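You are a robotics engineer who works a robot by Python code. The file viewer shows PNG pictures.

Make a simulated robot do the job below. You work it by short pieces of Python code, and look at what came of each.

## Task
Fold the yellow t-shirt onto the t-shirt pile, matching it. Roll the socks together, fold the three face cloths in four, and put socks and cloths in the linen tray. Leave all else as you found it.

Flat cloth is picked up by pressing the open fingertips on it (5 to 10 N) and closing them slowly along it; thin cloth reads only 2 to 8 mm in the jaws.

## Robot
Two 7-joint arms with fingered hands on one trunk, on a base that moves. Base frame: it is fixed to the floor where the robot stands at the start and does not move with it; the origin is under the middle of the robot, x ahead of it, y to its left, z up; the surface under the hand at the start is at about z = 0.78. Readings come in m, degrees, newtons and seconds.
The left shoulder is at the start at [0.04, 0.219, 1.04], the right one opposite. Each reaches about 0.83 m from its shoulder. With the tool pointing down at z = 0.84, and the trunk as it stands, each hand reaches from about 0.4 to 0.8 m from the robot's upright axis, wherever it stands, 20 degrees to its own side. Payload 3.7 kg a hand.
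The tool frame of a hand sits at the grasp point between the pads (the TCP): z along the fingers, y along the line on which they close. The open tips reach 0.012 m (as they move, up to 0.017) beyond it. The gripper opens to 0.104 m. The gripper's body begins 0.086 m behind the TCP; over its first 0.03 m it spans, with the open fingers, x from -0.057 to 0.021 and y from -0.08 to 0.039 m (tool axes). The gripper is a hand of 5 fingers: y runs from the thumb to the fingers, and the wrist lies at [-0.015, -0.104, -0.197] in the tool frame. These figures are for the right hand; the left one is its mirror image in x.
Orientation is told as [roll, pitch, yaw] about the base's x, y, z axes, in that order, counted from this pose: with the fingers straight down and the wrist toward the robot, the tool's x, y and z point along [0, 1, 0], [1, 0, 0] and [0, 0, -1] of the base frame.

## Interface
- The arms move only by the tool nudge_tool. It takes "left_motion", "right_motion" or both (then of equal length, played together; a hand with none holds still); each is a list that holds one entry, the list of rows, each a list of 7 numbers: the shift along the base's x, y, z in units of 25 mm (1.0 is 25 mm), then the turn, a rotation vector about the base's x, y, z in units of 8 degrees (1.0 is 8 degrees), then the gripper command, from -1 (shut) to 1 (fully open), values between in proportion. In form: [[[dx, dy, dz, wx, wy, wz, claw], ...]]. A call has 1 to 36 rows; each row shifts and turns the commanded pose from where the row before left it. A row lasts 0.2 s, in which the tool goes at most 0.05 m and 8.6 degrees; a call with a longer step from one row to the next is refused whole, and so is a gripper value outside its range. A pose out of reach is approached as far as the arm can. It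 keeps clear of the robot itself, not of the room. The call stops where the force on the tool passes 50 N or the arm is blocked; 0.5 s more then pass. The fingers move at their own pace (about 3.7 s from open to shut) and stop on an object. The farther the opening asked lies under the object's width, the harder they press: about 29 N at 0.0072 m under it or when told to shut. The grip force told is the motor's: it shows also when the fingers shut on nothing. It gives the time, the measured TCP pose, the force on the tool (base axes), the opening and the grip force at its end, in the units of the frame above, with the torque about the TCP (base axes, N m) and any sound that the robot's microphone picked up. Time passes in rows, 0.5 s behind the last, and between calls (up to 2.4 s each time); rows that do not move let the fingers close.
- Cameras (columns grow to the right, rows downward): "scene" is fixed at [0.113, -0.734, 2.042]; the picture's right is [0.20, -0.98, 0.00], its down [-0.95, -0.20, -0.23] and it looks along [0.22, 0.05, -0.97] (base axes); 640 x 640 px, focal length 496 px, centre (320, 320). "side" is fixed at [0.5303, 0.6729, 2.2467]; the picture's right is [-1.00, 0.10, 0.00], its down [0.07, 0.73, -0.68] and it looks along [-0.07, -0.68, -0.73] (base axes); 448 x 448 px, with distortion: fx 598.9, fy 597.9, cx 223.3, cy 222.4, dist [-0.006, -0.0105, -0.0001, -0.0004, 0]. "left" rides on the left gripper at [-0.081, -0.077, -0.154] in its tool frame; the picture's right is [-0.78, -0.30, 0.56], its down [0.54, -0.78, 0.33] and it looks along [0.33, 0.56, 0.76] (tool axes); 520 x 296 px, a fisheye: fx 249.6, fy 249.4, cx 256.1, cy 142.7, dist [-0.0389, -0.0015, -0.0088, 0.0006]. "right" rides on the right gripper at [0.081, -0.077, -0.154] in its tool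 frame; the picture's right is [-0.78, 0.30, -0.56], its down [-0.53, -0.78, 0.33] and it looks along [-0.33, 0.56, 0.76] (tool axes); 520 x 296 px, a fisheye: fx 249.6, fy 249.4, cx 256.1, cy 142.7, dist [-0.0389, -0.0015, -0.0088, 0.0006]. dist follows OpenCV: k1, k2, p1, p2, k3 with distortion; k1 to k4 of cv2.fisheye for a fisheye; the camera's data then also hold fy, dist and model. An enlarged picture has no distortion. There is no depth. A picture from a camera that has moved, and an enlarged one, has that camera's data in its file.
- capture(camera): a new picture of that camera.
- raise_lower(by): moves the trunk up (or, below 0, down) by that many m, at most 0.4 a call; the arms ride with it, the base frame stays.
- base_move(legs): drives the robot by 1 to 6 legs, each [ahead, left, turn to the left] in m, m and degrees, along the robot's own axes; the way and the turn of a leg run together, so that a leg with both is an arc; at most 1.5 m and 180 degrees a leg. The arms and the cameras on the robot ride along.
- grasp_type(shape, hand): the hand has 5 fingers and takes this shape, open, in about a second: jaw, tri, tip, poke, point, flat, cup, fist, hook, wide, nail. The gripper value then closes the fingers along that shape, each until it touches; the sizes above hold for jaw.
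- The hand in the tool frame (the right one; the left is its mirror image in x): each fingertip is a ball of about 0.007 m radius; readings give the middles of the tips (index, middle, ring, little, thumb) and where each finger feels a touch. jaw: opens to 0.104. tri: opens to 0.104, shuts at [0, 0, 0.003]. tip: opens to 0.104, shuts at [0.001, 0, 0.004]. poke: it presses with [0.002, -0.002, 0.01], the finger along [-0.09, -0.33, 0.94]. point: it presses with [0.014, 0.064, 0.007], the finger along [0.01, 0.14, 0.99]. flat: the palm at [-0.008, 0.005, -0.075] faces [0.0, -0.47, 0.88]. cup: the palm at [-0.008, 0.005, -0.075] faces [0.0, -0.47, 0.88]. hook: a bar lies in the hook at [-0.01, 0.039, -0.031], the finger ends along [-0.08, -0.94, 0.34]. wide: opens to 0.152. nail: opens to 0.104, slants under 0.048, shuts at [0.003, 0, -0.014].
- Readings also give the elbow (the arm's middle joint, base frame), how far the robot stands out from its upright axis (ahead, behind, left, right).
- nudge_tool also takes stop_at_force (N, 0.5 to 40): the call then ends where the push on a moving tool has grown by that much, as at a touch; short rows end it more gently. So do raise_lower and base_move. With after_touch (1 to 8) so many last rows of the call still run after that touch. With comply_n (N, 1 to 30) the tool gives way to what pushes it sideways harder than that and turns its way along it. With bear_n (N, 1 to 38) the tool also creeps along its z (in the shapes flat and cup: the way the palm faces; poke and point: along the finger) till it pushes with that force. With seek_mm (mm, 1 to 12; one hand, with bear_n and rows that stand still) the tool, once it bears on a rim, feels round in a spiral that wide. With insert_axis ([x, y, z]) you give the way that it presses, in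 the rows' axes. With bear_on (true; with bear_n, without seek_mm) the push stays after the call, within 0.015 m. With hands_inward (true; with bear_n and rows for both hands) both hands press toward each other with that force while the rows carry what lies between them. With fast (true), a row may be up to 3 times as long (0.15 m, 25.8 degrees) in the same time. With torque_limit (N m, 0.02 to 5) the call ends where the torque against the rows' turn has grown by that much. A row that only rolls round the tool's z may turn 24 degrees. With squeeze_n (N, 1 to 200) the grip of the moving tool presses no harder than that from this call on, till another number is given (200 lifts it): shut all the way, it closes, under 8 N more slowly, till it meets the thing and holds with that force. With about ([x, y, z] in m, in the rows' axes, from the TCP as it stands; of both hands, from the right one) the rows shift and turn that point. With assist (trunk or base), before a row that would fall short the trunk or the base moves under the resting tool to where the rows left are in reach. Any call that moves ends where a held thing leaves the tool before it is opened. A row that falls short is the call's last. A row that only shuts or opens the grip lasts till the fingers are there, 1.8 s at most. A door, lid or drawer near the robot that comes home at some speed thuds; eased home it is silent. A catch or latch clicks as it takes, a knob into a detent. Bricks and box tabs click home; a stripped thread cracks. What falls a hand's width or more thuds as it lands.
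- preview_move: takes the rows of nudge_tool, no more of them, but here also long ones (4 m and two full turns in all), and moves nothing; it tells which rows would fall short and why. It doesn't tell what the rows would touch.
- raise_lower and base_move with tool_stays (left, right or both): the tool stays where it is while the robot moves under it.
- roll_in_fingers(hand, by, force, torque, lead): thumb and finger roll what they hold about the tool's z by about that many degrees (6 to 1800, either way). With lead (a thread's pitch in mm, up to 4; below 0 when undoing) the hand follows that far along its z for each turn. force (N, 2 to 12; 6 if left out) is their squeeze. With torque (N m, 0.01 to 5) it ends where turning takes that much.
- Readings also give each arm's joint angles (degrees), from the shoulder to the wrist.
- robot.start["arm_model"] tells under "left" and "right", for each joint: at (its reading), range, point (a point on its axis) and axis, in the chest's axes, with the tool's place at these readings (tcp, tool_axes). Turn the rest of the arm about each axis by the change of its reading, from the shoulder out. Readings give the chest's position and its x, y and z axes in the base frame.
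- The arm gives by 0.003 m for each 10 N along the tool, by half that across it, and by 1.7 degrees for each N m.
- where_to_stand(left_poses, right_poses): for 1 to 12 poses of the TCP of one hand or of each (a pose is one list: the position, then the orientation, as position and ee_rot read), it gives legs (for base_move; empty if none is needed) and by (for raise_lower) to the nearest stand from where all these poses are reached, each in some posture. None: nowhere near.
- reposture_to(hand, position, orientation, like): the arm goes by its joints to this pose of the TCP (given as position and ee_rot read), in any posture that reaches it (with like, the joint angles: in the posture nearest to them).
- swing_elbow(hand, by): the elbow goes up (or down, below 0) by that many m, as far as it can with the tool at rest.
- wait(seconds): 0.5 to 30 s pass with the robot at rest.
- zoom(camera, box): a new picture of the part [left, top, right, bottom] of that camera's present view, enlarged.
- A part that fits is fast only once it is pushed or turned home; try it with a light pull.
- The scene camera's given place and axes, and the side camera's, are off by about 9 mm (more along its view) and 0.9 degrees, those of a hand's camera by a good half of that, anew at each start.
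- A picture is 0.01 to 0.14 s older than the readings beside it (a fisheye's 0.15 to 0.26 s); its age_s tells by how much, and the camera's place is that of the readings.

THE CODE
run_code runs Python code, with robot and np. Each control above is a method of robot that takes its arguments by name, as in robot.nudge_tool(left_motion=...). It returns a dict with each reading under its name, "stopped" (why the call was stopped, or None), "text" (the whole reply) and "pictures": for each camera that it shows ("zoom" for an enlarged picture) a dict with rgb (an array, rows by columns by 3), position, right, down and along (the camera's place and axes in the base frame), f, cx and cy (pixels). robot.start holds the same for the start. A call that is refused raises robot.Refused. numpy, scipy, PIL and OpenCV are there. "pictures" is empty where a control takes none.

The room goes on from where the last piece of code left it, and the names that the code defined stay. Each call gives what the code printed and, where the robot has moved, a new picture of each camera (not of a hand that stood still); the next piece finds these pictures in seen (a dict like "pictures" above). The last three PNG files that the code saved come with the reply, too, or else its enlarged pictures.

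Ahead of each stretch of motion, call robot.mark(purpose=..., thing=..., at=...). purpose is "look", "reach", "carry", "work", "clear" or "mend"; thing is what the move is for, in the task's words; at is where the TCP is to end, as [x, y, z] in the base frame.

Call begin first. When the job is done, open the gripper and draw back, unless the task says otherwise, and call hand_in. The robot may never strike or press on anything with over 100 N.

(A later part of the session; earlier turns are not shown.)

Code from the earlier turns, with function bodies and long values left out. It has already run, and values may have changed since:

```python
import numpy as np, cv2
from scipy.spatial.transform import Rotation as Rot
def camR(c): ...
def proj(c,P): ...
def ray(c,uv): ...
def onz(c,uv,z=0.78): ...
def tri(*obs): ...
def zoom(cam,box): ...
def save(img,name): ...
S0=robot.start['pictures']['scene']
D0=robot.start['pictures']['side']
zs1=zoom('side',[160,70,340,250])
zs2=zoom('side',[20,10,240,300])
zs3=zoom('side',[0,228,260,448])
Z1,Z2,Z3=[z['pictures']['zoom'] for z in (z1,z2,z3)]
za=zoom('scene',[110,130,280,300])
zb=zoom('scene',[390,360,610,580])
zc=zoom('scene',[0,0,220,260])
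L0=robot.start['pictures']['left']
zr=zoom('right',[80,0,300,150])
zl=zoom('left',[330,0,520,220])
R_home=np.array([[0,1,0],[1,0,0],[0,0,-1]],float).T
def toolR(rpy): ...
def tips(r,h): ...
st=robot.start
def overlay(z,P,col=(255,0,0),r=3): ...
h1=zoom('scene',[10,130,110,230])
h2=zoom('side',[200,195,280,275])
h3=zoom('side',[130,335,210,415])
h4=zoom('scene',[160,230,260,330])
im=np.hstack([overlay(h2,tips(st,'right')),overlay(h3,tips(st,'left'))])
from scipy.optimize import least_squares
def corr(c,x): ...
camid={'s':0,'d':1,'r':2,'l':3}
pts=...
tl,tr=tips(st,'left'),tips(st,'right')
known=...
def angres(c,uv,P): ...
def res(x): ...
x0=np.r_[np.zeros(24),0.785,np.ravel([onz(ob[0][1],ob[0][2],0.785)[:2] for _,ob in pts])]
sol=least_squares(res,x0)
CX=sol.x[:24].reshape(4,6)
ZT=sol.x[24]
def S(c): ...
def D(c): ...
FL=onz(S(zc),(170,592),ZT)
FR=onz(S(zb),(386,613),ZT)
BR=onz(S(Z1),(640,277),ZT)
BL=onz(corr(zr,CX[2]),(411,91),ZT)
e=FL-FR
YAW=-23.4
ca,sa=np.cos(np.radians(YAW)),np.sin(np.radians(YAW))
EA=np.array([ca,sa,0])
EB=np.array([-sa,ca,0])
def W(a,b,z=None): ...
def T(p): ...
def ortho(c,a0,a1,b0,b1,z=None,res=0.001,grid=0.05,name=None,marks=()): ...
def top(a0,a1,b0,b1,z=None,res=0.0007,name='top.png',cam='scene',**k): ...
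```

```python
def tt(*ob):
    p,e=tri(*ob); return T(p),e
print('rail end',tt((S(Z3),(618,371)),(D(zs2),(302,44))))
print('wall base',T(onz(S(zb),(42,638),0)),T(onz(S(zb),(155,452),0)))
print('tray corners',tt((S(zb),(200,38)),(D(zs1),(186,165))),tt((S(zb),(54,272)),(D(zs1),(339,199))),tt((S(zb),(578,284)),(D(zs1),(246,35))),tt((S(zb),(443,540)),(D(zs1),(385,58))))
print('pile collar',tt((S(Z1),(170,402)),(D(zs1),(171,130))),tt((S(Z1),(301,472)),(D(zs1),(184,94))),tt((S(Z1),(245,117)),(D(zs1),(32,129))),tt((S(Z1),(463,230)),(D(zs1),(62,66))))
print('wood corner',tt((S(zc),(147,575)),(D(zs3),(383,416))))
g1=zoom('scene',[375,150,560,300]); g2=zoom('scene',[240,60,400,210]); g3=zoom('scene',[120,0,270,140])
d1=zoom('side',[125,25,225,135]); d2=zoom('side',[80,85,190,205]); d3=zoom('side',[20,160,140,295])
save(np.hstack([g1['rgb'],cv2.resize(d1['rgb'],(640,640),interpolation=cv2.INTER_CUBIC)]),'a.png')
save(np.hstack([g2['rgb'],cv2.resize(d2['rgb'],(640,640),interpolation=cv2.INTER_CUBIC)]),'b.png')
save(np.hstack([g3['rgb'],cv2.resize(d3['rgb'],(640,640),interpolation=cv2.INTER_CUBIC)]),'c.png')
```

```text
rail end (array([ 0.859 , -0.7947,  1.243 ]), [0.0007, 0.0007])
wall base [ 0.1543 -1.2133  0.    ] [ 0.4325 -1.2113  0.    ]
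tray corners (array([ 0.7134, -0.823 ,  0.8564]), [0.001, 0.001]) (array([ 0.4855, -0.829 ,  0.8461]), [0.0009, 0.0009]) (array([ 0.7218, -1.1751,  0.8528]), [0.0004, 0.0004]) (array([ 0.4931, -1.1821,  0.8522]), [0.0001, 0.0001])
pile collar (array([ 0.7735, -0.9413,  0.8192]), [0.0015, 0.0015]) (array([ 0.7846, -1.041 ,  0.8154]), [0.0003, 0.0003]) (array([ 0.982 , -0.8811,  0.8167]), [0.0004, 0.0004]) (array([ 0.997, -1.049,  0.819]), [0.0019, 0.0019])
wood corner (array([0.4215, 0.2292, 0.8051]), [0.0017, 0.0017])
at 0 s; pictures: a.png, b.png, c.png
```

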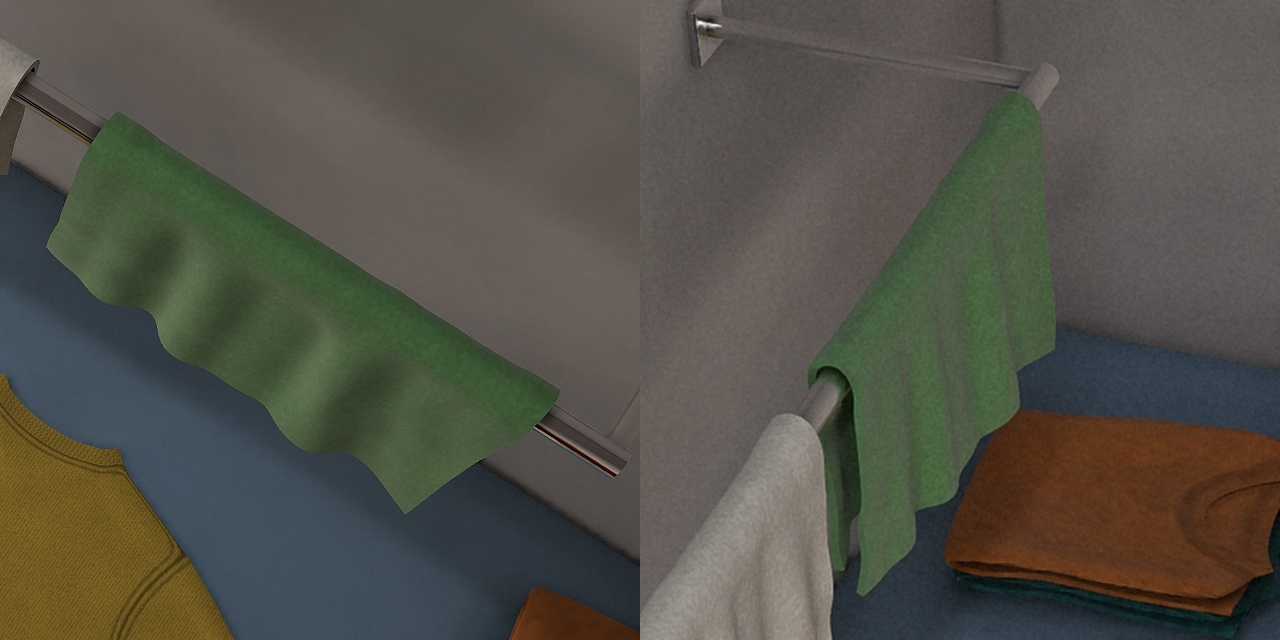

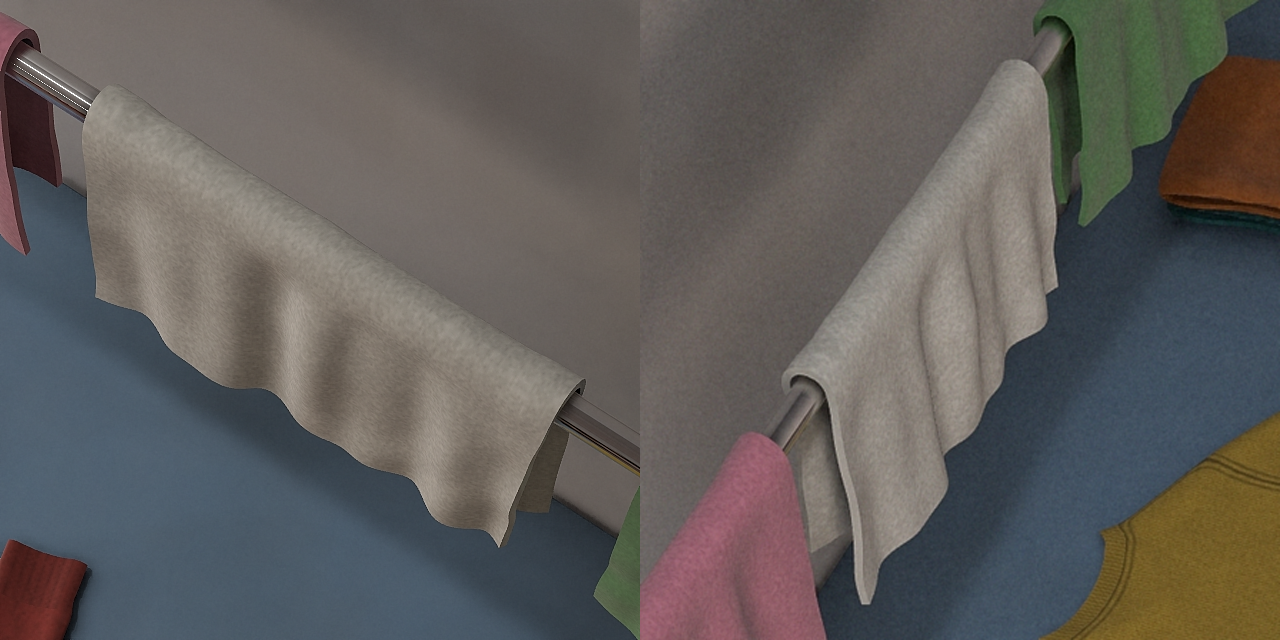

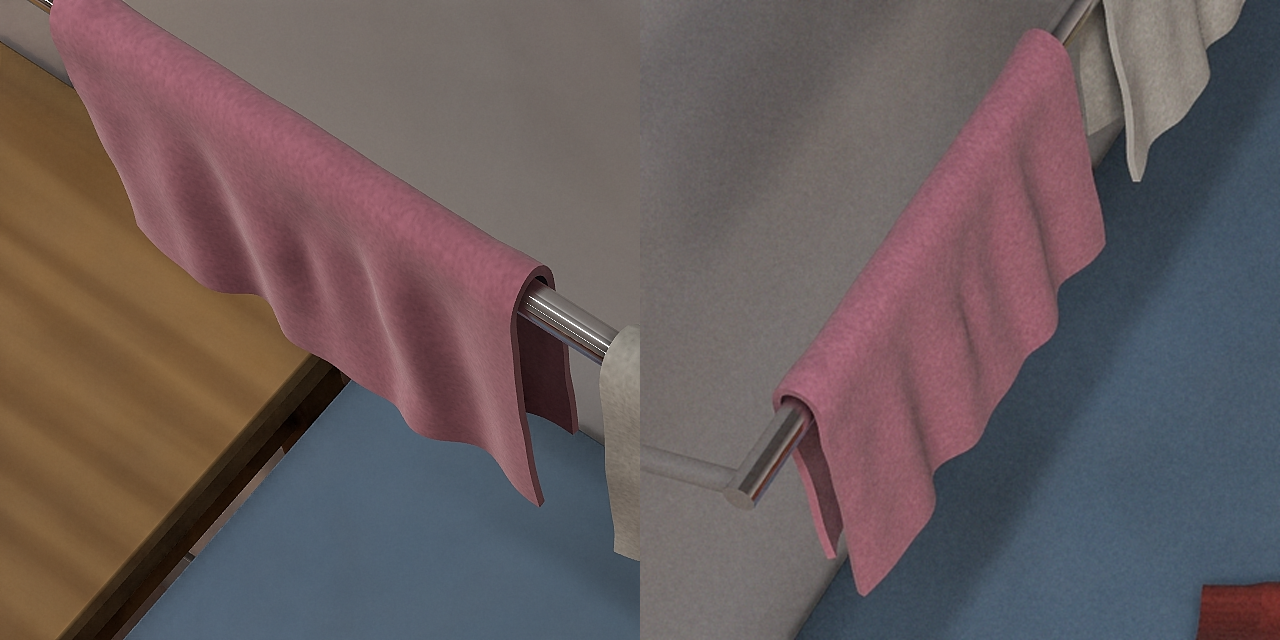

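```python
def dd(u,v): return ((u-640)*448/640,v*448/640)
print('green FL',tt((S(g1),(47,246)),(D(d1),dd(861,595))),'FR',tt((S(g1),(406,513)),(D(d1),dd(1055,347))))
print('green topL',tt((S(g1),(114,115)),(D(d1),dd(828,360))),'topR',tt((S(g1),(557,392)),(D(d1),dd(1018,91))))
print('white FL',tt((S(g2),(96,297)),(D(d2),dd(867,604))),'FR',tt((S(g2),(500,547)),(D(d2),dd(1057,287))))
print('white topL',tt((S(g2),(106,87)),(D(d2),dd(805,371))),'topR',tt((S(g2),(580,381)),(D(d2),dd(1020,60))))
print('pink FL',tt((S(g3),(138,225)),(D(d3),dd(863,596))),'FR',tt((S(g3),(540,505)),(D(d3),dd(1105,245))))
print('pink topR',tt((S(g3),(541,266)),(D(d3),dd(1040,29))))
def ona(c,uv,a):
    d=ray(c,uv); t=(a-c['position']@EA)/(d@EA); return T(c['position']+t*d)
print('rail near end',ona(D(d3),dd(738,497),0.859), 'pink topL',ona(D(d3),dd(797,390),0.859))
print('back corners: pink R',ona(S(g3),(575,433),0.875),'pink L',ona(D(d3),dd(833,558),0.875),'white R',ona(S(g2),(548,512),0.875),'green L',ona(D(d1),dd(840,570),0.875))
print('bracket',tt((S(S0),(606,177)),(D(d1),dd(705,28))))
for h in('left','right'): print(h,T(st[h+'_position']),T(st[h+'_elbow']))
```

```text
green FL (array([ 0.8529, -0.481 ,  1.1196]), [0.0008, 0.0008]) FR (array([ 0.8407, -0.7383,  1.1075]), [0.0003, 0.0003])
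green topL (array([ 0.8635, -0.49  ,  1.2567]), [0.0009, 0.0009]) topR (array([ 0.8608, -0.7474,  1.2617]), [0.0023, 0.0023])
white FL (array([ 0.8437, -0.1719,  1.1134]), [0.001, 0.001]) FR (array([ 0.8464, -0.4273,  1.1188]), [0.0004, 0.0004])
white topL (array([ 0.8616, -0.181 ,  1.2568]), [0.0014, 0.0014]) topR (array([ 0.8622, -0.4411,  1.2588]), [0.0023, 0.0023])
pink FL (array([0.8498, 0.1374, 1.1151]), [0.0005, 0.0005]) FR (array([ 0.8434, -0.1246,  1.1093]), [0.0002, 0.0002])
pink topR (array([ 0.8638, -0.1339,  1.2576]), [0.0019, 0.0019])
rail near end [0.859  0.1836 1.2449] pink topL [0.859  0.1257 1.2553]
back corners: pink R [ 0.875  -0.1259  1.1313] pink L [0.875  0.1221 1.1173] white R [ 0.875  -0.4369  1.1216] green L [ 0.875  -0.5031  1.1148]
bracket (array([ 1.0624, -0.7872,  1.2417]), [0.0, 0.0])
left [0.5496 0.2092 0.9126] [0.2368 0.3389 0.979 ]
right [ 0.5188 -0.2224  0.951 ] [ 0.2146 -0.478   1.1239]
at 0 s; pictures: none, as the robot has not moved
```

```python
for z in (0,0.2,0.45,0.7): print(z,T(onz(S(S0),(245,618),z)),T(onz(S(S0),(272,638),z)),T(onz(S(S0),(229,638),z)))
for z in (0.1,0.2,0.3,0.4): print('base',z,onz(S(S0),(115,351),z),onz(S(S0),(170,400),z),onz(S(S0),(125,494),z))
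q1=zoom('scene',[0,330,330,640]); q2=zoom('side',[228,200,448,448]); q3=zoom('scene',[180,540,330,640])
```

```text
0 [-0.2992 -0.8018  0.    ] [-0.2945 -0.9234  0.    ] [-0.3861 -0.7942  0.    ]
0.2 [-0.2309 -0.7844  0.2   ] [-0.2267 -0.8941  0.2   ] [-0.3093 -0.7776  0.2   ]
0.45 [-0.1457 -0.7627  0.45  ] [-0.142  -0.8575  0.45  ] [-0.2134 -0.7567  0.45  ]
0.7 [-0.0604 -0.7409  0.7   ] [-0.0573 -0.8209  0.7   ] [-0.1175 -0.7359  0.7   ]
base 0.1 [0.2596 0.1101 0.1   ] [ 0.1206 -0.1545  0.1   ] [-0.2471 -0.0866  0.1   ]
base 0.2 [0.2523 0.0669 0.2   ] [ 0.1205 -0.1841  0.2   ] [-0.2283 -0.1197  0.2   ]
base 0.3 [0.245  0.0236 0.3   ] [ 0.1203 -0.2137  0.3   ] [-0.2096 -0.1528  0.3   ]
base 0.4 [ 0.2377 -0.0196  0.4   ] [ 0.1202 -0.2434  0.4   ] [-0.1908 -0.186   0.4   ]
at 0 s; pictures: 025_zoom.png, 026_zoom.png, 027_zoom.png
```

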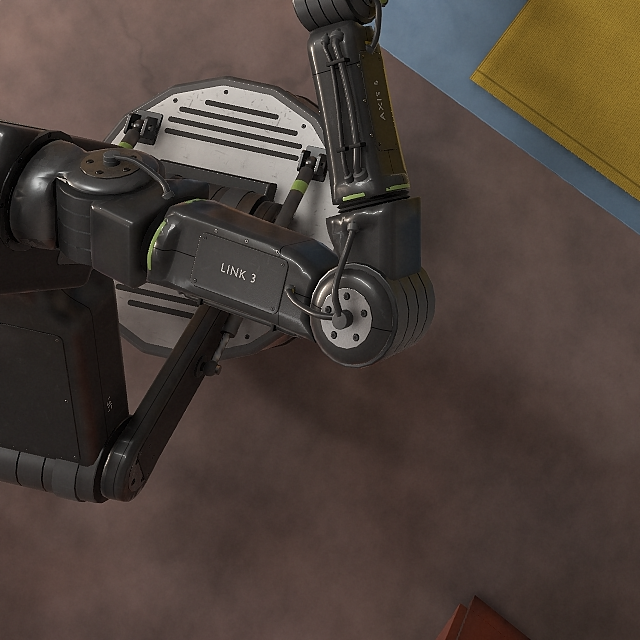

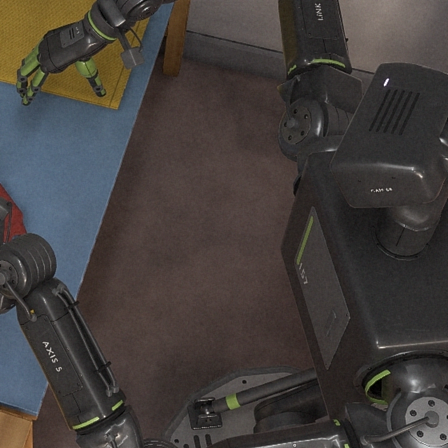

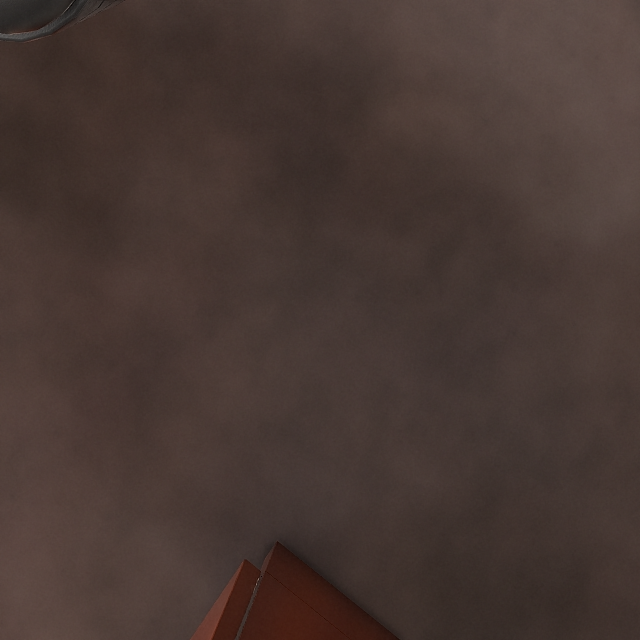

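```python
AM=st['arm_model']
def fk(h,q):
    m=AM[h]; R=np.eye(3); t=np.zeros(3); P=[]; A=[]
    for i in range(7):
        p=R@np.array(m['point'][i])+t; a=R@np.array(m['axis'][i]); a/=np.linalg.norm(a)
        P.append(p); A.append(a)
        Ri=Rot.from_rotvec(a*np.radians(q[i]-m['at'][i])).as_matrix()
        R=Ri@R; t=Ri@(t-p)+p
    return R@np.array(m['tcp'])+t, R@np.array(m['tool_axes']).T, np.array(P), np.array(A)
def ik(h,p,R,q0,it=80,wq=0.0):
    q=np.array(q0,float); rg=np.array(AM[h]['range']); lo,hi=rg[:,0]+2,rg[:,1]-2
    for _ in range(it):
        x,Rx,P,A=fk(h,q)
        e=np.r_[p-x,0.25*Rot.from_matrix(R@Rx.T).as_rotvec()]
        if np.linalg.norm(e)<3e-4: break
        J=np.vstack([np.cross(A,x-P).T,0.25*A.T]); w=np.ones(7)
        for k in range(2):
            Jw=J*w; dq=np.degrees(w*(Jw.T@np.linalg.solve(Jw@Jw.T+2e-4*np.eye(6),e)))
            bl=((q<=lo+1e-6)&(dq<0))|((q>=hi-1e-6)&(dq>0))
            if not bl.any(): break
            w[bl]=0
        dq*=min(1,15/max(np.abs(dq).max(),1e-9)); q=np.clip(q+dq,lo,hi)
    return q,np.linalg.norm(e)
def Rz(d): return Rot.from_euler('z',d,degrees=True).as_matrix()
def RT(yaw=0,pitch=0,roll=0):
    # tool orientation in the table frame; pitch>0: fingers lean away from the wrist side
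    return Rz(yaw)@Rot.from_euler('xy',[roll,-pitch],degrees=True).as_matrix()@R_home
def chest_of(stand):
    a,b,hd,z=stand; return np.array([a,b,z]),Rz(hd)
def reach(h,stand,p,R,q0=None):
    c,Rc=chest_of(stand); best=None
    seeds=[q0] if q0 is not None else []
    s=1 if h=='left' else -1
    seeds+=[AM[h]['at'],[33,107,21*s,121,-93*s,-60,-28*s],[50,45,-30*(-s),90,0,-60,0]]
    for sd in seeds:
        q,e=ik(h,Rc.T@(np.array(p)-c),Rc.T@R,sd)
        if best is None or e<best[1]: best=(q,e)
        if e<1e-3: break
    el=c+Rc@fk(h,best[0])[2][3]
    return best[0],best[1],el
for sa_ in (0.05,0.1,0.15):
    stand=(sa_,-0.516,0,1.04); print('stand',stand)
    for h,p,y in [('left',(0.77,-0.285,0.79),-60),('left',(0.77,-0.57,0.80),-60),('right',(0.48,-0.36,0.79),70),('right',(0.48,-0.5,0.79),70),('left',(0.88,-0.445,0.79),-30),('left',(0.46,-0.445,0.8),-30),('left',(0.77,-0.285,0.79),-90),('left',(0.77,-0.57,0.80),-90),('right',(0.48,-0.36,0.79),90)]:
        q,e,el=reach(h,stand,p,RT(y)); print(h,p,y,round(e,4),q.round(0),el.round(2))
```

```text
stand (0.05, -0.516, 0, 1.04)
left (0.77, -0.285, 0.79) -60 0.0348 [ 78.  16. -47.  19.  81. -72. -66.] [ 0.39 -0.22  0.99]
left (0.77, -0.57, 0.8) -60 0.0489 [ 83. -15. -26.   4.  50. -58. -51.] [ 0.39 -0.39  1.02]
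right (0.48, -0.36, 0.79) 70 0.0001 [ 60.   2. -63.  90.  54. -75.   4.] [ 0.37 -0.72  0.89]
right (0.48, -0.5, 0.79) 70 0.0001 [ 52.  23. -53. 107.  62. -79.  -4.] [ 0.33 -0.84  0.87]
left (0.88, -0.445, 0.79) -30 0.0907 [ 82.  -8. -22.   4.  33. -46. -26.] [ 0.4  -0.34  1.02]
left (0.46, -0.445, 0.8) -30 0.0001 [ 50.  36. -54. 128.  42. -89.  41.] [ 0.3  -0.12  0.88]
left (0.77, -0.285, 0.79) -90 0.077 [ 78.  14. -30.  19.  66. -89. -93.] [ 0.4  -0.23  0.99]
left (0.77, -0.57, 0.8) -90 0.0885 [ 84. -14. -31.   4.  63. -71. -80.] [ 0.39 -0.38  1.02]
right (0.48, -0.36, 0.79) 90 0.0 [ 61.  -0. -61.  81.  69. -76. -22.] [ 0.37 -0.72  0.9 ]
stand (0.1, -0.516, 0, 1.04)
left (0.77, -0.285, 0.79) -60 0.0001 [ 76.  19. -46.  26.  81. -76. -63.] [ 0.44 -0.2   0.98]
left (0.77, -0.57, 0.8) -60 0.0066 [ 84. -16. -22.   4.  48. -61. -50.] [ 0.44 -0.39  1.03]
right (0.48, -0.36, 0.79) 70 0.0002 [ 57.   3. -66. 100.  50. -78.  13.] [ 0.41 -0.73  0.88]
right (0.48, -0.5, 0.79) 70 0.0 [ 50.  25. -55. 118.  59. -81.   4.] [ 0.37 -0.85  0.86]
left (0.88, -0.445, 0.79) -30 0.0482 [ 83.  -7. -20.   4.  33. -49. -27.] [ 0.45 -0.34  1.02]
left (0.46, -0.445, 0.8) -30 0.0 [ 47.  37. -56. 138.  40. -94.  48.] [ 0.34 -0.12  0.87]
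left (0.77, -0.285, 0.79) -90 0.0375 [ 77.  15. -31.  19.  69. -92. -92.] [ 0.44 -0.22  0.99]
left (0.77, -0.57, 0.8) -90 0.0481 [ 79.  -8. -50.  19.  80. -75. -71.] [ 0.45 -0.36  0.99]
right (0.48, -0.36, 0.79) 90 0.0 [ 59.   2. -64.  93.  65. -77. -13.] [ 0.41 -0.73  0.88]
stand (0.15, -0.516, 0, 1.04)
left (0.77, -0.285, 0.79) -60 0.0001 [ 65.  32. -46.  57.  82. -76. -47.] [ 0.45 -0.14  0.94]
left (0.77, -0.57, 0.8) -60 0.0002 [ 71.   1. -55.  49.  67. -67. -23.] [ 0.49 -0.31  0.95]
right (0.48, -0.36, 0.79) 70 0.0 [ 56.   3. -69. 110.  47. -82.  21.] [ 0.46 -0.73  0.87]
right (0.48, -0.5, 0.79) 70 0.0 [ 46.  26. -56. 128.  55. -84.  11.] [ 0.41 -0.86  0.85]
left (0.88, -0.445, 0.79) -30 0.004 [ 82.  -5. -48.   8.  61. -52. -24.] [ 0.5  -0.34  1.01]
left (0.46, -0.445, 0.8) -30 0.0215 [  41.   30.  -51.  142.   38. -104.   46.] [ 0.38 -0.15  0.84]
left (0.77, -0.285, 0.79) -90 0.0002 [ 79.  17. -49.  17.  88. -93. -93.] [ 0.49 -0.22  1.  ]
left (0.77, -0.57, 0.8) -90 0.0083 [ 85. -16. -49.   4.  84. -76. -79.] [ 0.49 -0.39  1.03]
right (0.48, -0.36, 0.79) 90 0.0001 [ 57.   3. -66. 103.  62. -78.  -4.] [ 0.46 -0.73  0.87]
at 0 s; pictures: none, as the robot has not moved
```

```python
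from scipy.interpolate import PchipInterpolator, CubicSpline
from scipy.spatial.transform import Slerp
RW=Rz(YAW)
cur=dict(st); grip={'left':1.0,'right':1.0}
def gv(w): return float(np.clip(w/0.052-1,-1,1))
def pos(h): return T(cur[h+'_position'])
def ori(h): return RW.T@toolR(cur[h+'_ee_rot'])
def ypr(R):
    y,p,r=Rot.from_matrix(R@R_home.T).as_euler('ZYX',degrees=True); return np.array([y,-p,r])
def stand():
    x,y,hd=cur['robot x, y, heading']; p=T([x,y,0]); return np.array([p[0],p[1],hd-YAW,cur['chest position'][2]])
def show(r=None,tipsalso=False):
    r=r or cur
    if r.get('stopped'): print('STOPPED',r['stopped'])
    for h in('left','right'):
        print(h,'p',T(r[h+'_position']),'ypr',ypr(RW.T@toolR(r[h+'_ee_rot'])).round(1),'F',(RW.T@np.array(r[h+'_force'])).round(1),'w',r[h+'_width'],'gf',r[h+'_grip_force'],'el',T(r[h+'_elbow']).round(2),'q',np.round(r[h+'_joint angles']).astype(int))
        if tipsalso: print('   tips',r[h+'_fingertips'])
    print('stand',stand(),'t',r['time'])
    std=('time','left_','right_','trunk travel','robot x','stands out','chest ')
    ex=[l for l in r['text'].split('\n') if not l.startswith(std) or 'touch' in l]
    if ex: print(' | '.join(ex))
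def upd(r):
    global cur
    cur=dict(cur); cur.update(r); return r
def drive(a,b,hd,**k):
    s=stand(); d=Rz(-s[2])[:2,:2]@np.array([a-s[0],b-s[1]]); th=np.radians(hd-s[2])
    if abs(th)>1e-4: d=Rz(-np.degrees(th)/2)[:2,:2]@d*(th/2)/np.sin(th/2)
    return upd(robot.base_move(legs=[[float(d[0]),float(d[1]),float(np.degrees(th))]],**k))
def mark(purpose,thing,p): robot.mark(purpose=purpose,thing=thing,at=[round(float(x),3) for x in W(*p)])
def rows_from(h,P,Rs,G):
    rows=[]; p=pos(h); R=ori(h)
    for pi,Ri,g in zip(P,Rs,G):
        d=RW@(np.array(pi)-p)/0.025; w=RW@Rot.from_matrix(Ri@R.T).as_rotvec(degrees=True)/8
        rows.append([float(x) for x in d]+[float(x) for x in w]+[float(g)]); p=np.array(pi); R=Ri
    return rows
def ease(n,k=0.3):
    t=(np.arange(n)+0.5)/n; v=np.minimum(1,np.minimum(t,1-t)/k); v=np.sin(v*np.pi/2)*0.9+0.1; s=np.cumsum(v); return s/s[-1]
def curve(h,wps,n,g=None,k=0.3):
    """wps: list of (pos, (yaw,pitch,roll) or None); smooth path from the present pose"""
    P=[pos(h)]+[np.array(w[0],float) for w in wps]; E=[ypr(ori(h))]+[None if w[1] is None else np.array(list(w[1])+[0]*(3-len(w[1])),float) for w in wps]
    L=np.r_[0,np.cumsum([max(np.linalg.norm(P[i+1]-P[i]),1e-4) for i in range(len(P)-1)])]; L/=L[-1]
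    ii=[i for i,e in enumerate(E) if e is not None]; Le=list(L[ii]); Ee=[E[i] for i in ii]
    if Le[-1]<1: Le.append(1.0); Ee.append(Ee[-1])
    s=ease(n,k); Ps=PchipInterpolator(L,np.array(P))(s); Es=PchipInterpolator(Le,np.array(Ee))(s)
    G=[grip[h] if g is None else g]*n if not isinstance(g,(list,np.ndarray)) else g
    return Ps,[RT(*e) for e in Es],G
def args(tr):
    kw={}
    for h,t in tr.items():
        rows=rows_from(h,*t); a=np.array(rows)
        assert np.linalg.norm(a[:,:3],axis=1).max()<=2.0 and np.linalg.norm(a[:,3:6],axis=1).max()<=1.07,(h,np.linalg.norm(a[:,:3],axis=1).max(),np.linalg.norm(a[:,3:6],axis=1).max())
        kw[h+'_motion']=[rows]
    return kw
def preview(tr):
    r=robot.preview_move(**args(tr)); print(r['text']); return r
def go(tr,**k):
    r=upd(robot.nudge_tool(**args(tr),**k))
    for h,t in tr.items(): grip[h]=float(t[2][-1])
    return r
mark('reach','yellow t-shirt',(0.737,-0.542,0.913))
r=drive(0.15,-0.516,0); show()
```

```text
left p [ 0.7341 -0.5381  0.9126] ypr [-0.1 -0.4  0.4] F [0.1 0.  0. ] w 0.1036 gf 0.0 el [ 0.5  -0.29  0.98] q [ 77   2 -56  76  34 -99  53]
right p [ 0.5348 -0.9214  0.9501] ypr [ 0.1  0.1 -0.1] F [-0.1 -0.   0. ] w 0.1036 gf 0.1 el [ 0.15 -1.04  1.12] q [ 33 107 -21 121  93 -60  28]
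stand [ 0.1417 -0.5115 -0.1     1.0392] t 3.9
at 4 s; pictures: scene, right, left, side
```

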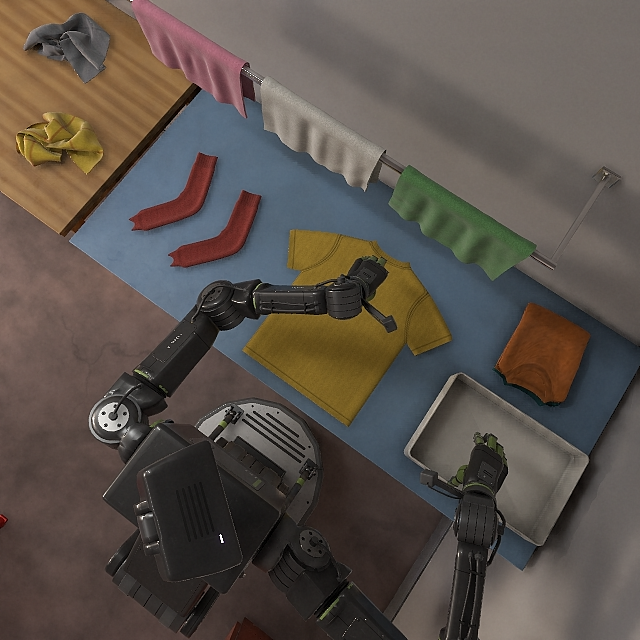

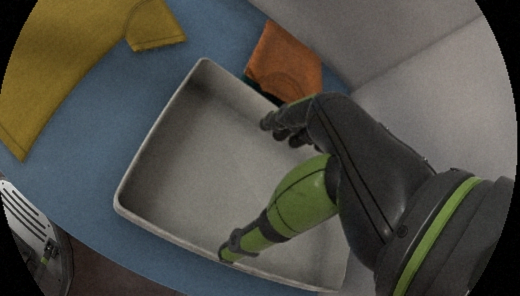

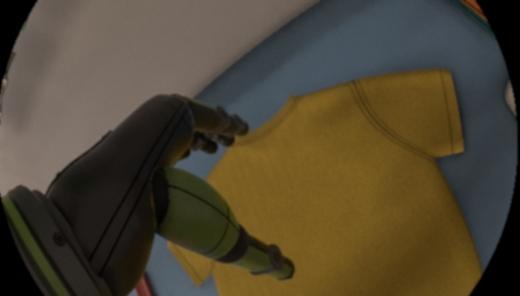

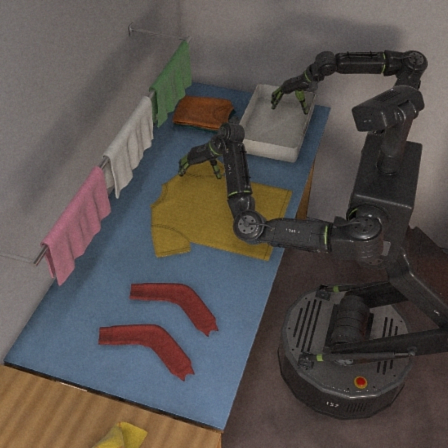

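```python
show()
Rc_,Lc_=seen['right'],seen['left']
for n,c,uv,ref in [('R sleeve bottom',Rc_,(133,51),(0.703,-0.718)),('R sleeve top',Rc_,(187,41),(0.793,-0.775)),('R hem',Rc_,(22,160),(0.457,-0.682)),('L sleeve top',Lc_,(450,69),(0.793,-0.775)),('L sleeve bottom',Lc_,(463,152),(0.703,-0.718)),('L collar',Lc_,(293,96),(0.907,-0.57))]:
    print(n,T(onz(c,uv,ZT+0.002)),ref)
trR=curve('right',[((0.66,-0.83,0.93),None),((0.755,-0.745,0.86),(58,)),((0.768,-0.733,0.815),(62,))],16,g=gv(0.036))
trL=curve('left',[((0.58,-0.61,0.88),None),((0.485,-0.652,0.84),(-70,)),((0.478,-0.655,0.815),(-75,))],16,g=gv(0.036))
r=preview({'left':trL,'right':trR}); print({k:v for k,v in r.items() if k not in('text','pictures')})
```

```text
left p [ 0.7341 -0.5381  0.9126] ypr [-0.1 -0.4  0.4] F [0.1 0.  0. ] w 0.1036 gf 0.0 el [ 0.5  -0.29  0.98] q [ 77   2 -56  76  34 -99  53]
right p [ 0.5348 -0.9214  0.9501] ypr [ 0.1  0.1 -0.1] F [-0.1 -0.   0. ] w 0.1036 gf 0.1 el [ 0.15 -1.04  1.12] q [ 33 107 -21 121  93 -60  28]
stand [ 0.1417 -0.5115 -0.1     1.0392] t 3.9
R sleeve bottom [ 0.7017 -0.7227  0.7856] (0.703, -0.718)
R sleeve top [ 0.7902 -0.7813  0.7856] (0.793, -0.775)
R hem [ 0.462  -0.6894  0.7856] (0.457, -0.682)
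L sleeve top [ 0.7814 -0.7837  0.7856] (0.793, -0.775)
L sleeve bottom [ 0.6896 -0.7235  0.7856] (0.703, -0.718)
L collar [ 0.8917 -0.5776  0.7856] (0.907, -0.57)
every row is in reach
left fingertips at the last pose, as now bent (base frame): [[0.164, -0.846, 0.813], [0.181, -0.85, 0.812], [0.197, -0.853, 0.816], [0.213, -0.852, 0.835], [0.187, -0.731, 0.814]]
right fingertips at the last pose, as now bent (base frame): [[0.455, -0.935, 0.814], [0.466, -0.948, 0.813], [0.477, -0.961, 0.817], [0.485, -0.974, 0.836], [0.367, -1.013, 0.815]]
{'stopped': None, 'every row is in reach': '', 'left fingertips at the last pose, as now bent (base frame)': [[0.164, -0.846, 0.813], [0.181, -0.85, 0.812], [0.197, -0.853, 0.816], [0.213, -0.852, 0.835], [0.187, -0.731, 0.814]], 'right fingertips at the last pose, as now bent (base frame)': [[0.455, -0.935, 0.814], [0.466, -0.948, 0.813], [0.477, -0.961, 0.817], [0.485, -0.974, 0.836], [0.367, -1.013, 0.815]]}
at 4 s; pictures: scene, side
```

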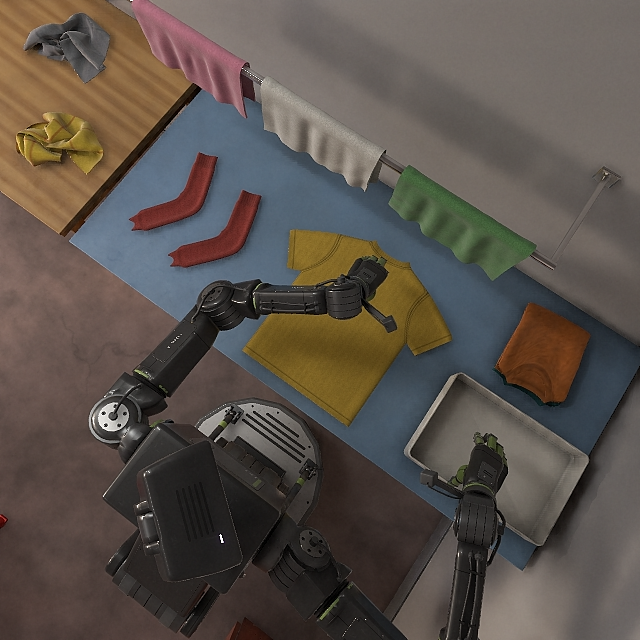

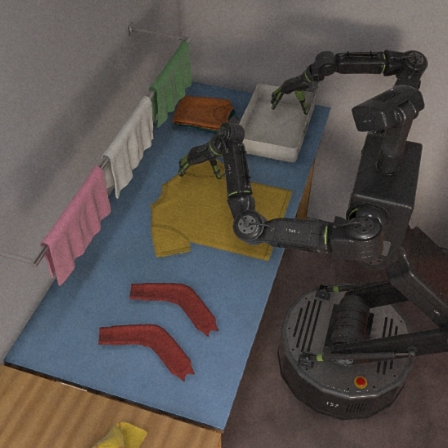

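```python
trR=curve('right',[((0.67,-0.83,0.93),None),((0.772,-0.745,0.86),(55,)),((0.780,-0.736,0.812),(60,))],16,g=gv(0.036))
trL=curve('left',[((0.58,-0.61,0.88),None),((0.485,-0.652,0.84),(-72,)),((0.478,-0.656,0.812),(-78,))],16,g=gv(0.036))
mark('reach','yellow t-shirt',(0.780,-0.736,0.812))
r=go({'left':trL,'right':trR}); show(tipsalso=True)
def TT(h): return np.array([T(p) for p in tips(cur,h)])
print(TT('left'),TT('right'))
def look(cam,p,half,name=None,mk=True):
    c0=S(S0) if cam=='scene' else D(D0); f=S if cam=='scene' else D
    uv=proj(c0,W(*p))[0]; d=np.linalg.norm(W(*p)-c0['position']); r=half*c0['f']/d; n=640 if cam=='scene' else 448
    z=f(zoom(cam,np.clip([uv[0]-r,uv[1]-r,uv[0]+r,uv[1]+r],0,n)))
    im=overlay(z,np.vstack([tips(cur,'left'),tips(cur,'right')])) if mk else z['rgb']
    im=cv2.resize(im,(640,640),interpolation=cv2.INTER_CUBIC)
    if name: save(im,name)
    return z,im
def both(p,half,name,mk=False):
    a,ia=look('scene',p,half,mk=mk); b,ib=look('side',p,half,mk=mk); save(np.hstack([ia,ib]),name); return a,b
_=both((0.78,-0.736,0.8),0.12,'a.png',True); _=both((0.478,-0.656,0.8),0.12,'b.png',True)
```

```text
left p [ 0.4773 -0.6546  0.814 ] ypr [-77.7  -0.3  -0.1] F [-1.1 -1.3  0.9] w 0.0354 gf 0.2 el [ 0.47 -0.28  0.89] q [ 61   5 -68 110  57 -80  15]
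   tips [[-0.0062, 0.0244, 0.0039], [0.0111, 0.0252, 0.0043], [0.0263, 0.0263, -0.0004], [0.0419, 0.0282, -0.0116], [-0.0002, -0.0241, 0.0024]]
right p [ 0.78   -0.7357  0.8126] ypr [59.8 -0.   0.2] F [-2.5 -0.3 -1.1] w 0.037 gf 0.1 el [ 0.46 -0.86  0.94] q [ 66  27 -36  54  74 -83 -48]
   tips [[0.0056, 0.025, 0.0041], [-0.0115, 0.025, 0.0039], [-0.0268, 0.0259, 0.0], [-0.0436, 0.0279, -0.0115], [0.0005, -0.0265, 0.003]]
stand [ 0.1418 -0.5115 -0.1     1.0388] t 8.6
left joints allow a turn about the tool's z of: [130.0, -120.0] | right joints allow a turn about the tool's z of: [160.0, -20.0]
[[ 0.4764 -0.6797  0.81  ]
 [ 0.4935 -0.6768  0.8095]
 [ 0.5086 -0.6747  0.8142]
 [ 0.5243 -0.6733  0.8254]
 [ 0.472  -0.6311  0.8117]] [[ 0.7878 -0.7113  0.8085]
 [ 0.8025 -0.7199  0.8087]
 [ 0.8162 -0.7268  0.8125]
 [ 0.8318 -0.7336  0.8239]
 [ 0.7663 -0.7584  0.8096]]
at 9 s; pictures: scene, right, left, side, a.png, b.png
```

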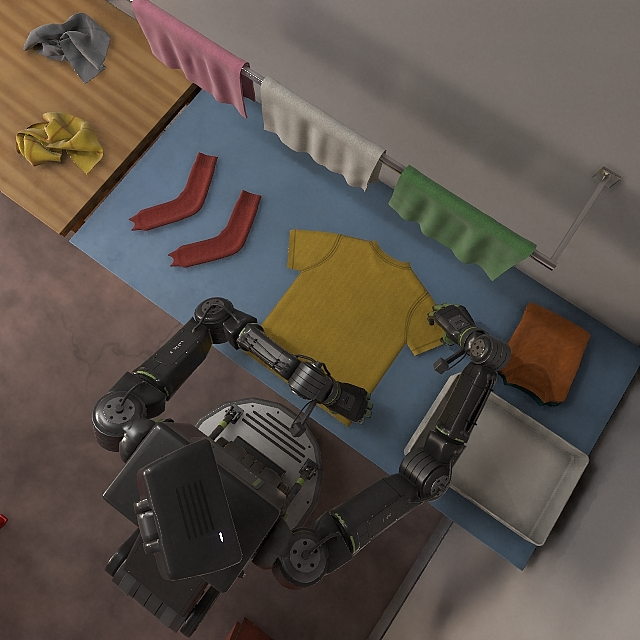

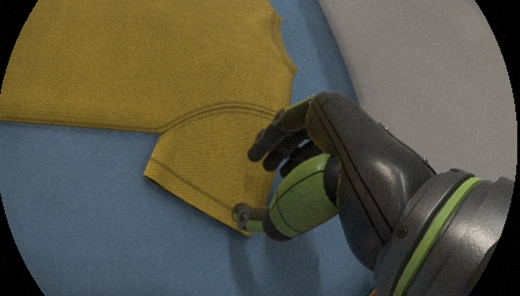

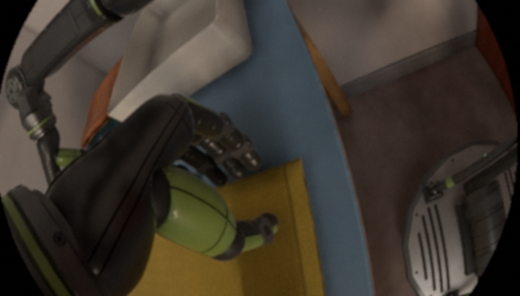

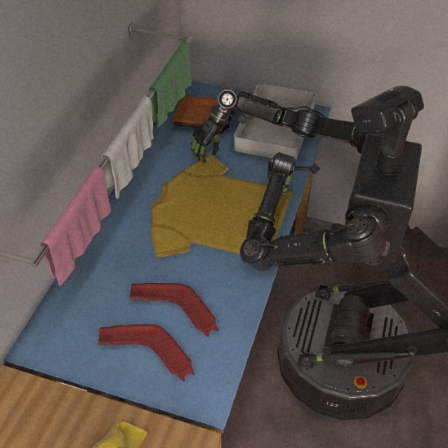

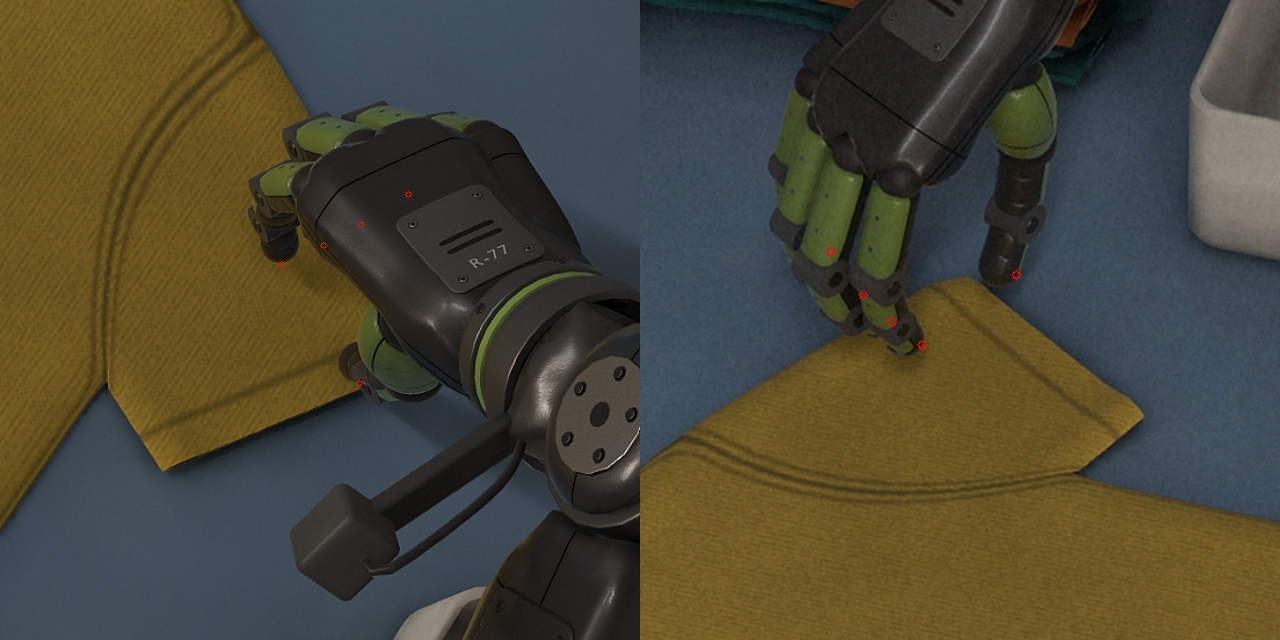

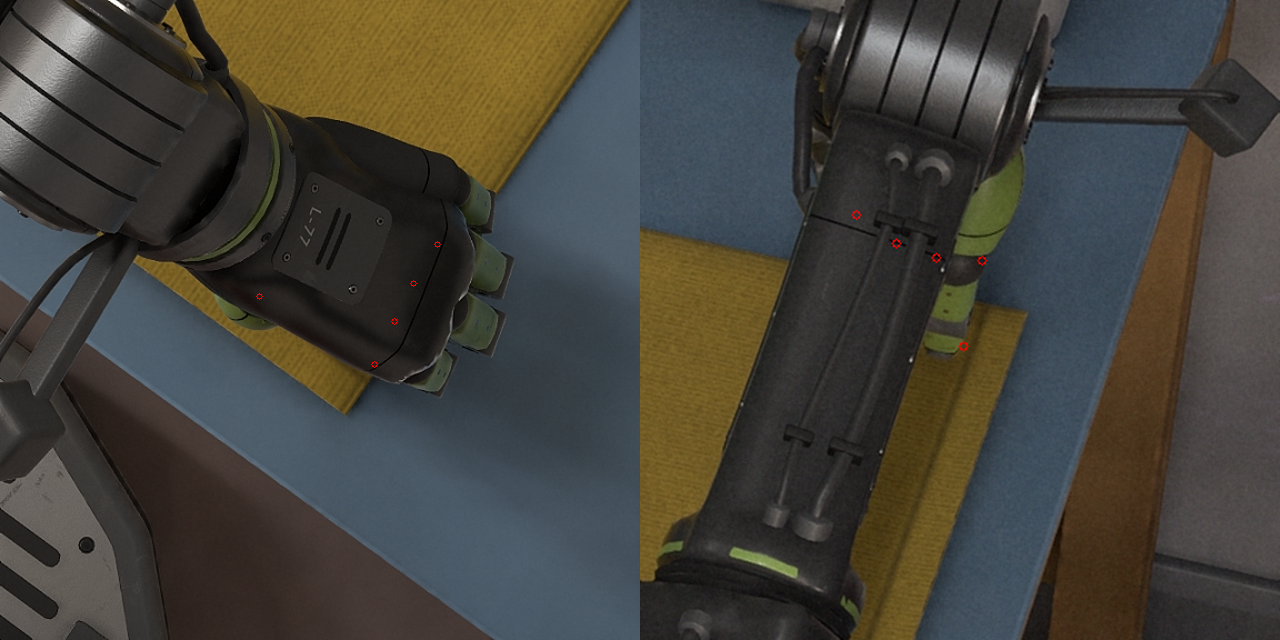

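```python
OFF=np.array([0.007,0.004,0.0])
def pos(h): return T(cur[h+'_position'])+OFF
def TT(h): return np.array([T(p) for p in tips(cur,h)])+OFF
def tipsW(h): return np.array([W(*p) for p in TT(h)])
def look(cam,p,half,name=None,mk=True):
    c0=S(S0) if cam=='scene' else D(D0); f=S if cam=='scene' else D
    uv=proj(c0,W(*p))[0]; d=np.linalg.norm(W(*p)-c0['position']); r=half*c0['f']/d; n=640 if cam=='scene' else 448
    z=f(zoom(cam,np.clip([uv[0]-r,uv[1]-r,uv[0]+r,uv[1]+r],0,n)))
    im=overlay(z,np.vstack([tipsW('left'),tipsW('right')])) if mk else z['rgb']
    im=cv2.resize(im,(640,640),interpolation=cv2.INTER_CUBIC)
    if name: save(im,name)
    return z,im
def show(tipsalso=False):
    r=cur
    if r.get('stopped'): print('STOPPED',r['stopped'])
    for h in('left','right'):
        print(h,'p',pos(h),'ypr',ypr(ori(h)).round(1),'F',(RW.T@np.array(r[h+'_force'])).round(1),'w',r[h+'_width'],'gf',r[h+'_grip_force'],'el',T(r[h+'_elbow']).round(2),'q',np.round(r[h+'_joint angles']).astype(int))
        if tipsalso: print('   tips',r[h+'_fingertips'])
    print('stand',stand(),'t',r['time'])
    std=('time','left_','right_','trunk travel','robot x','stands out','chest ','left joints allow','right joints allow')
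    ex=[l for l in r['text'].split('\n') if not l.startswith(std) or 'touch' in l]
    if ex: print(' | '.join(ex))
def hold(tr,n,g=None):
    P,Rs,G=tr; return np.vstack([P,np.repeat([P[-1]],n,0)]),list(Rs)+[Rs[-1]]*n,list(G)+[G[-1] if g is None else g]*n
def cat(*ts): return np.vstack([t[0] for t in ts]),sum([list(t[1]) for t in ts],[]),sum([list(t[2]) for t in ts],[])
def handview(h,name=None,size=0.07,px=520):
    """enlarged hand-camera view round the TCP"""
    c=robot.capture(camera=h)['pictures'][h]; uv=proj(c,np.array(cur[h+'_position']))[0]; r=size/0.19*250
    z=zoom(h,[max(0,uv[0]-r),max(0,uv[1]-r),min(520,uv[0]+r),min(296,uv[1]+r)])
    if name: save(z['rgb'],name)
    return z
def hands(name,size=0.06): save(np.hstack([handview('left',size=size)['rgb'],handview('right',size=size)['rgb']]),name)
tr={'left':hold(curve('left',[((0.480,-0.655,0.803),None)],3),5),'right':hold(curve('right',[((0.786,-0.733,0.803),None)],3),5)}
mark('work','yellow t-shirt',(0.786,-0.733,0.796))
r=go(tr,bear_n=7); show(True); print(r['text'][-600:])
hands('a.png')
```

```text
left p [ 0.4794 -0.6553  0.7917] ypr [-77.8  -0.2   0. ] F [-0.7 -1.4  4.8] w 0.0363 gf 0.0 el [ 0.46 -0.28  0.88] q [ 59   5 -70 110  54 -78  14]
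   tips [[-0.0062, 0.0244, 0.0039], [0.0111, 0.0252, 0.0043], [0.0263, 0.0263, -0.0004], [0.0419, 0.0282, -0.0116], [-0.0001, -0.0261, 0.0027]]
right p [ 0.7864 -0.7324  0.7908] ypr [60.2  0.4 -0.1] F [-3.6 -1.2  8.1] w 0.0356 gf 0.0 el [ 0.45 -0.86  0.93] q [ 64  27 -36  53  74 -80 -50]
   tips [[0.0056, 0.025, 0.0041], [-0.0115, 0.025, 0.0039], [-0.0268, 0.0259, 0.0], [-0.0436, 0.0279, -0.0115], [-0.0005, -0.0268, 0.0029]]
stand [ 0.1417 -0.5116 -0.1     1.039 ] t 10.7
1], [-0.0115, 0.025, 0.0039], [-0.0268, 0.0259, 0.0], [-0.0436, 0.0279, -0.0115], [-0.0005, -0.0268, 0.0029]]
right_joint angles: [64.0, 27.0, -35.8, 53.1, 74.0, -80.5, -50.3]
right_elbow: [0.0731, -0.9729, 0.928]
left joints allow a turn about the tool's z of: [120.0, -120.0]
right joints allow a turn about the tool's z of: [160.0, -20.0]
trunk travel left (down, up): [-0.277, 0.194]
robot x, y, heading: [-0.0731, -0.5258, -23.5]
stands out: [0.7, 0.41, 0.3, 0.43]
chest position: [-0.0681, -0.529, 1.039]
chest axes: [[0.9179, -0.3967, -0.0006], [0.3967, 0.9179, 0.001], [0.0002, -0.0012, 1.0]]
at 11 s; pictures: scene, right, left, side, a.png
```

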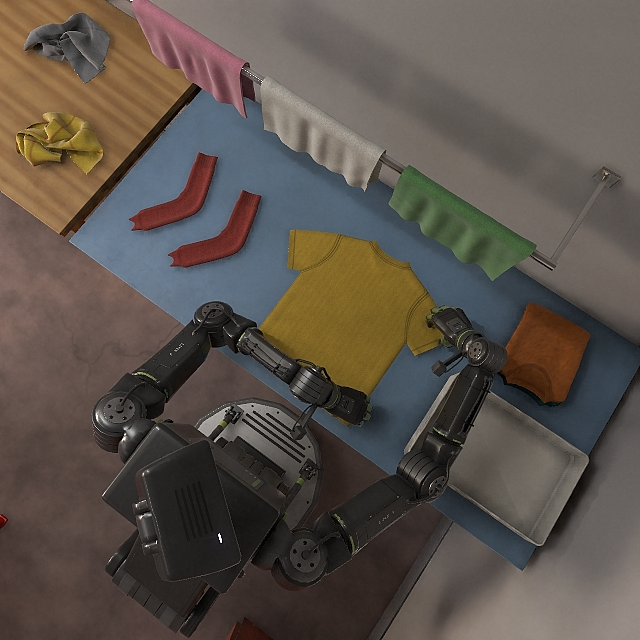

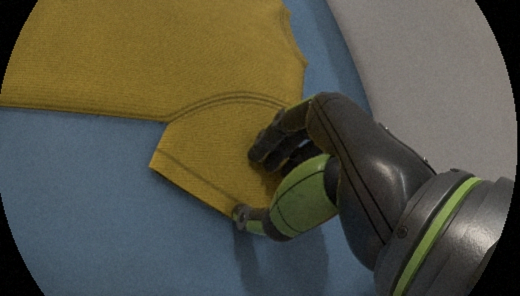

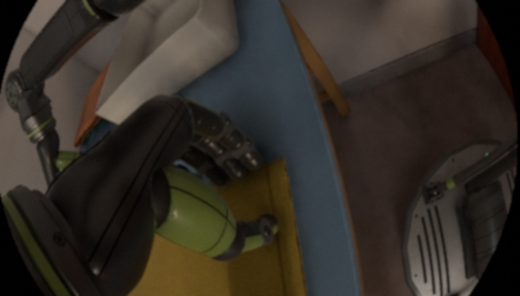

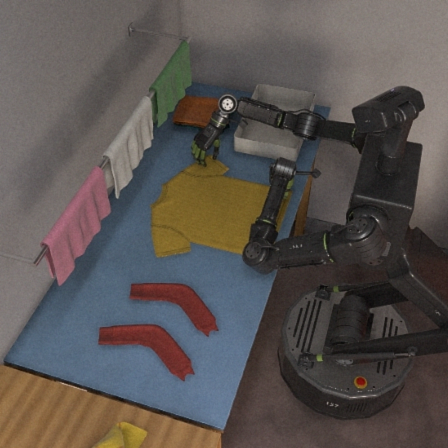

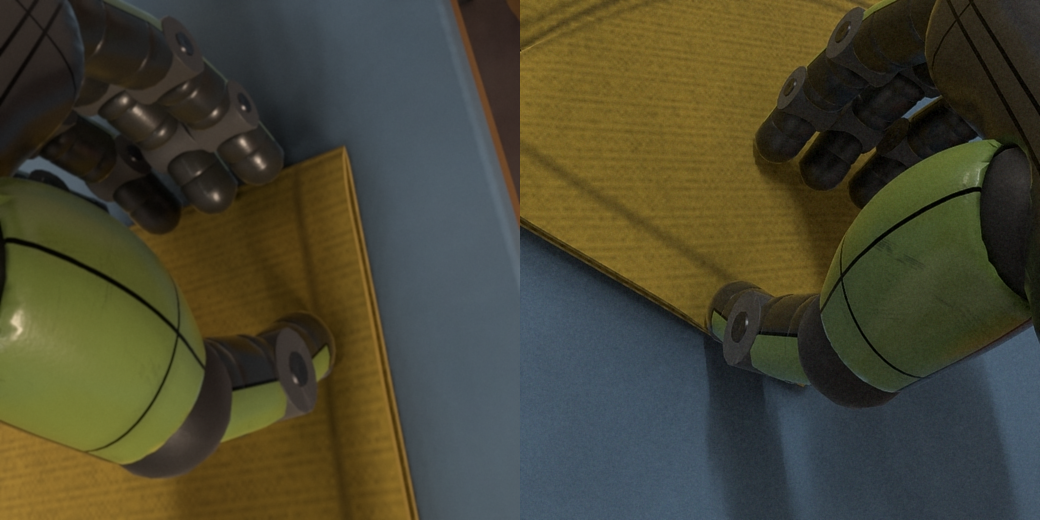

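```python
def line(h,d,n,g,dR=None):
    p=pos(h); R=ori(h); s=np.arange(1,n+1)/n
    return p+np.outer(s,d),[R]*n,[g]*n if np.isscalar(g) else list(g)
def ydir(h):
    y=ori(h)[:,1].copy(); y[2]=0; return y/np.linalg.norm(y)
tr={'left':hold(line('left',-0.016*ydir('left'),6,-1.0),4),'right':hold(line('right',0.016*ydir('right'),6,-1.0),4)}
r=go(tr,bear_n=7); show(True)
hands('a.png')
_=top(0.38,1.0,-0.85,-0.2,name='b.png')
```

```text
left p [ 0.4768 -0.6404  0.7918] ypr [-77.9  -0.    0.1] F [-0.8 -1.   6.7] w 0.0 gf 29.1 el [ 0.46 -0.27  0.88] q [ 58   8 -70 113  55 -78  14]
   tips [[-0.005, 0.0046, 0.0053], [0.0111, -0.0005, 0.0042], [0.0284, 0.0002, 0.0001], [0.0429, 0.0019, -0.0118], [0.0002, -0.0081, 0.0027]]
right p [ 0.7941 -0.7185  0.7912] ypr [60.3  0.2  0. ] F [-3.  -1.9  6.1] w 0.0 gf 29.1 el [ 0.46 -0.85  0.93] q [ 65  24 -36  50  73 -80 -50]
   tips [[0.0072, 0.0033, 0.0041], [-0.0108, 0.0035, 0.0034], [-0.0284, -0.0002, -0.0002], [-0.0429, 0.0015, -0.0117], [0.0004, -0.0094, 0.0046]]
stand [ 0.1418 -0.5115 -0.1     1.039 ] t 13.2
at 14 s; pictures: scene, right, left, side, a.png, b.png
```

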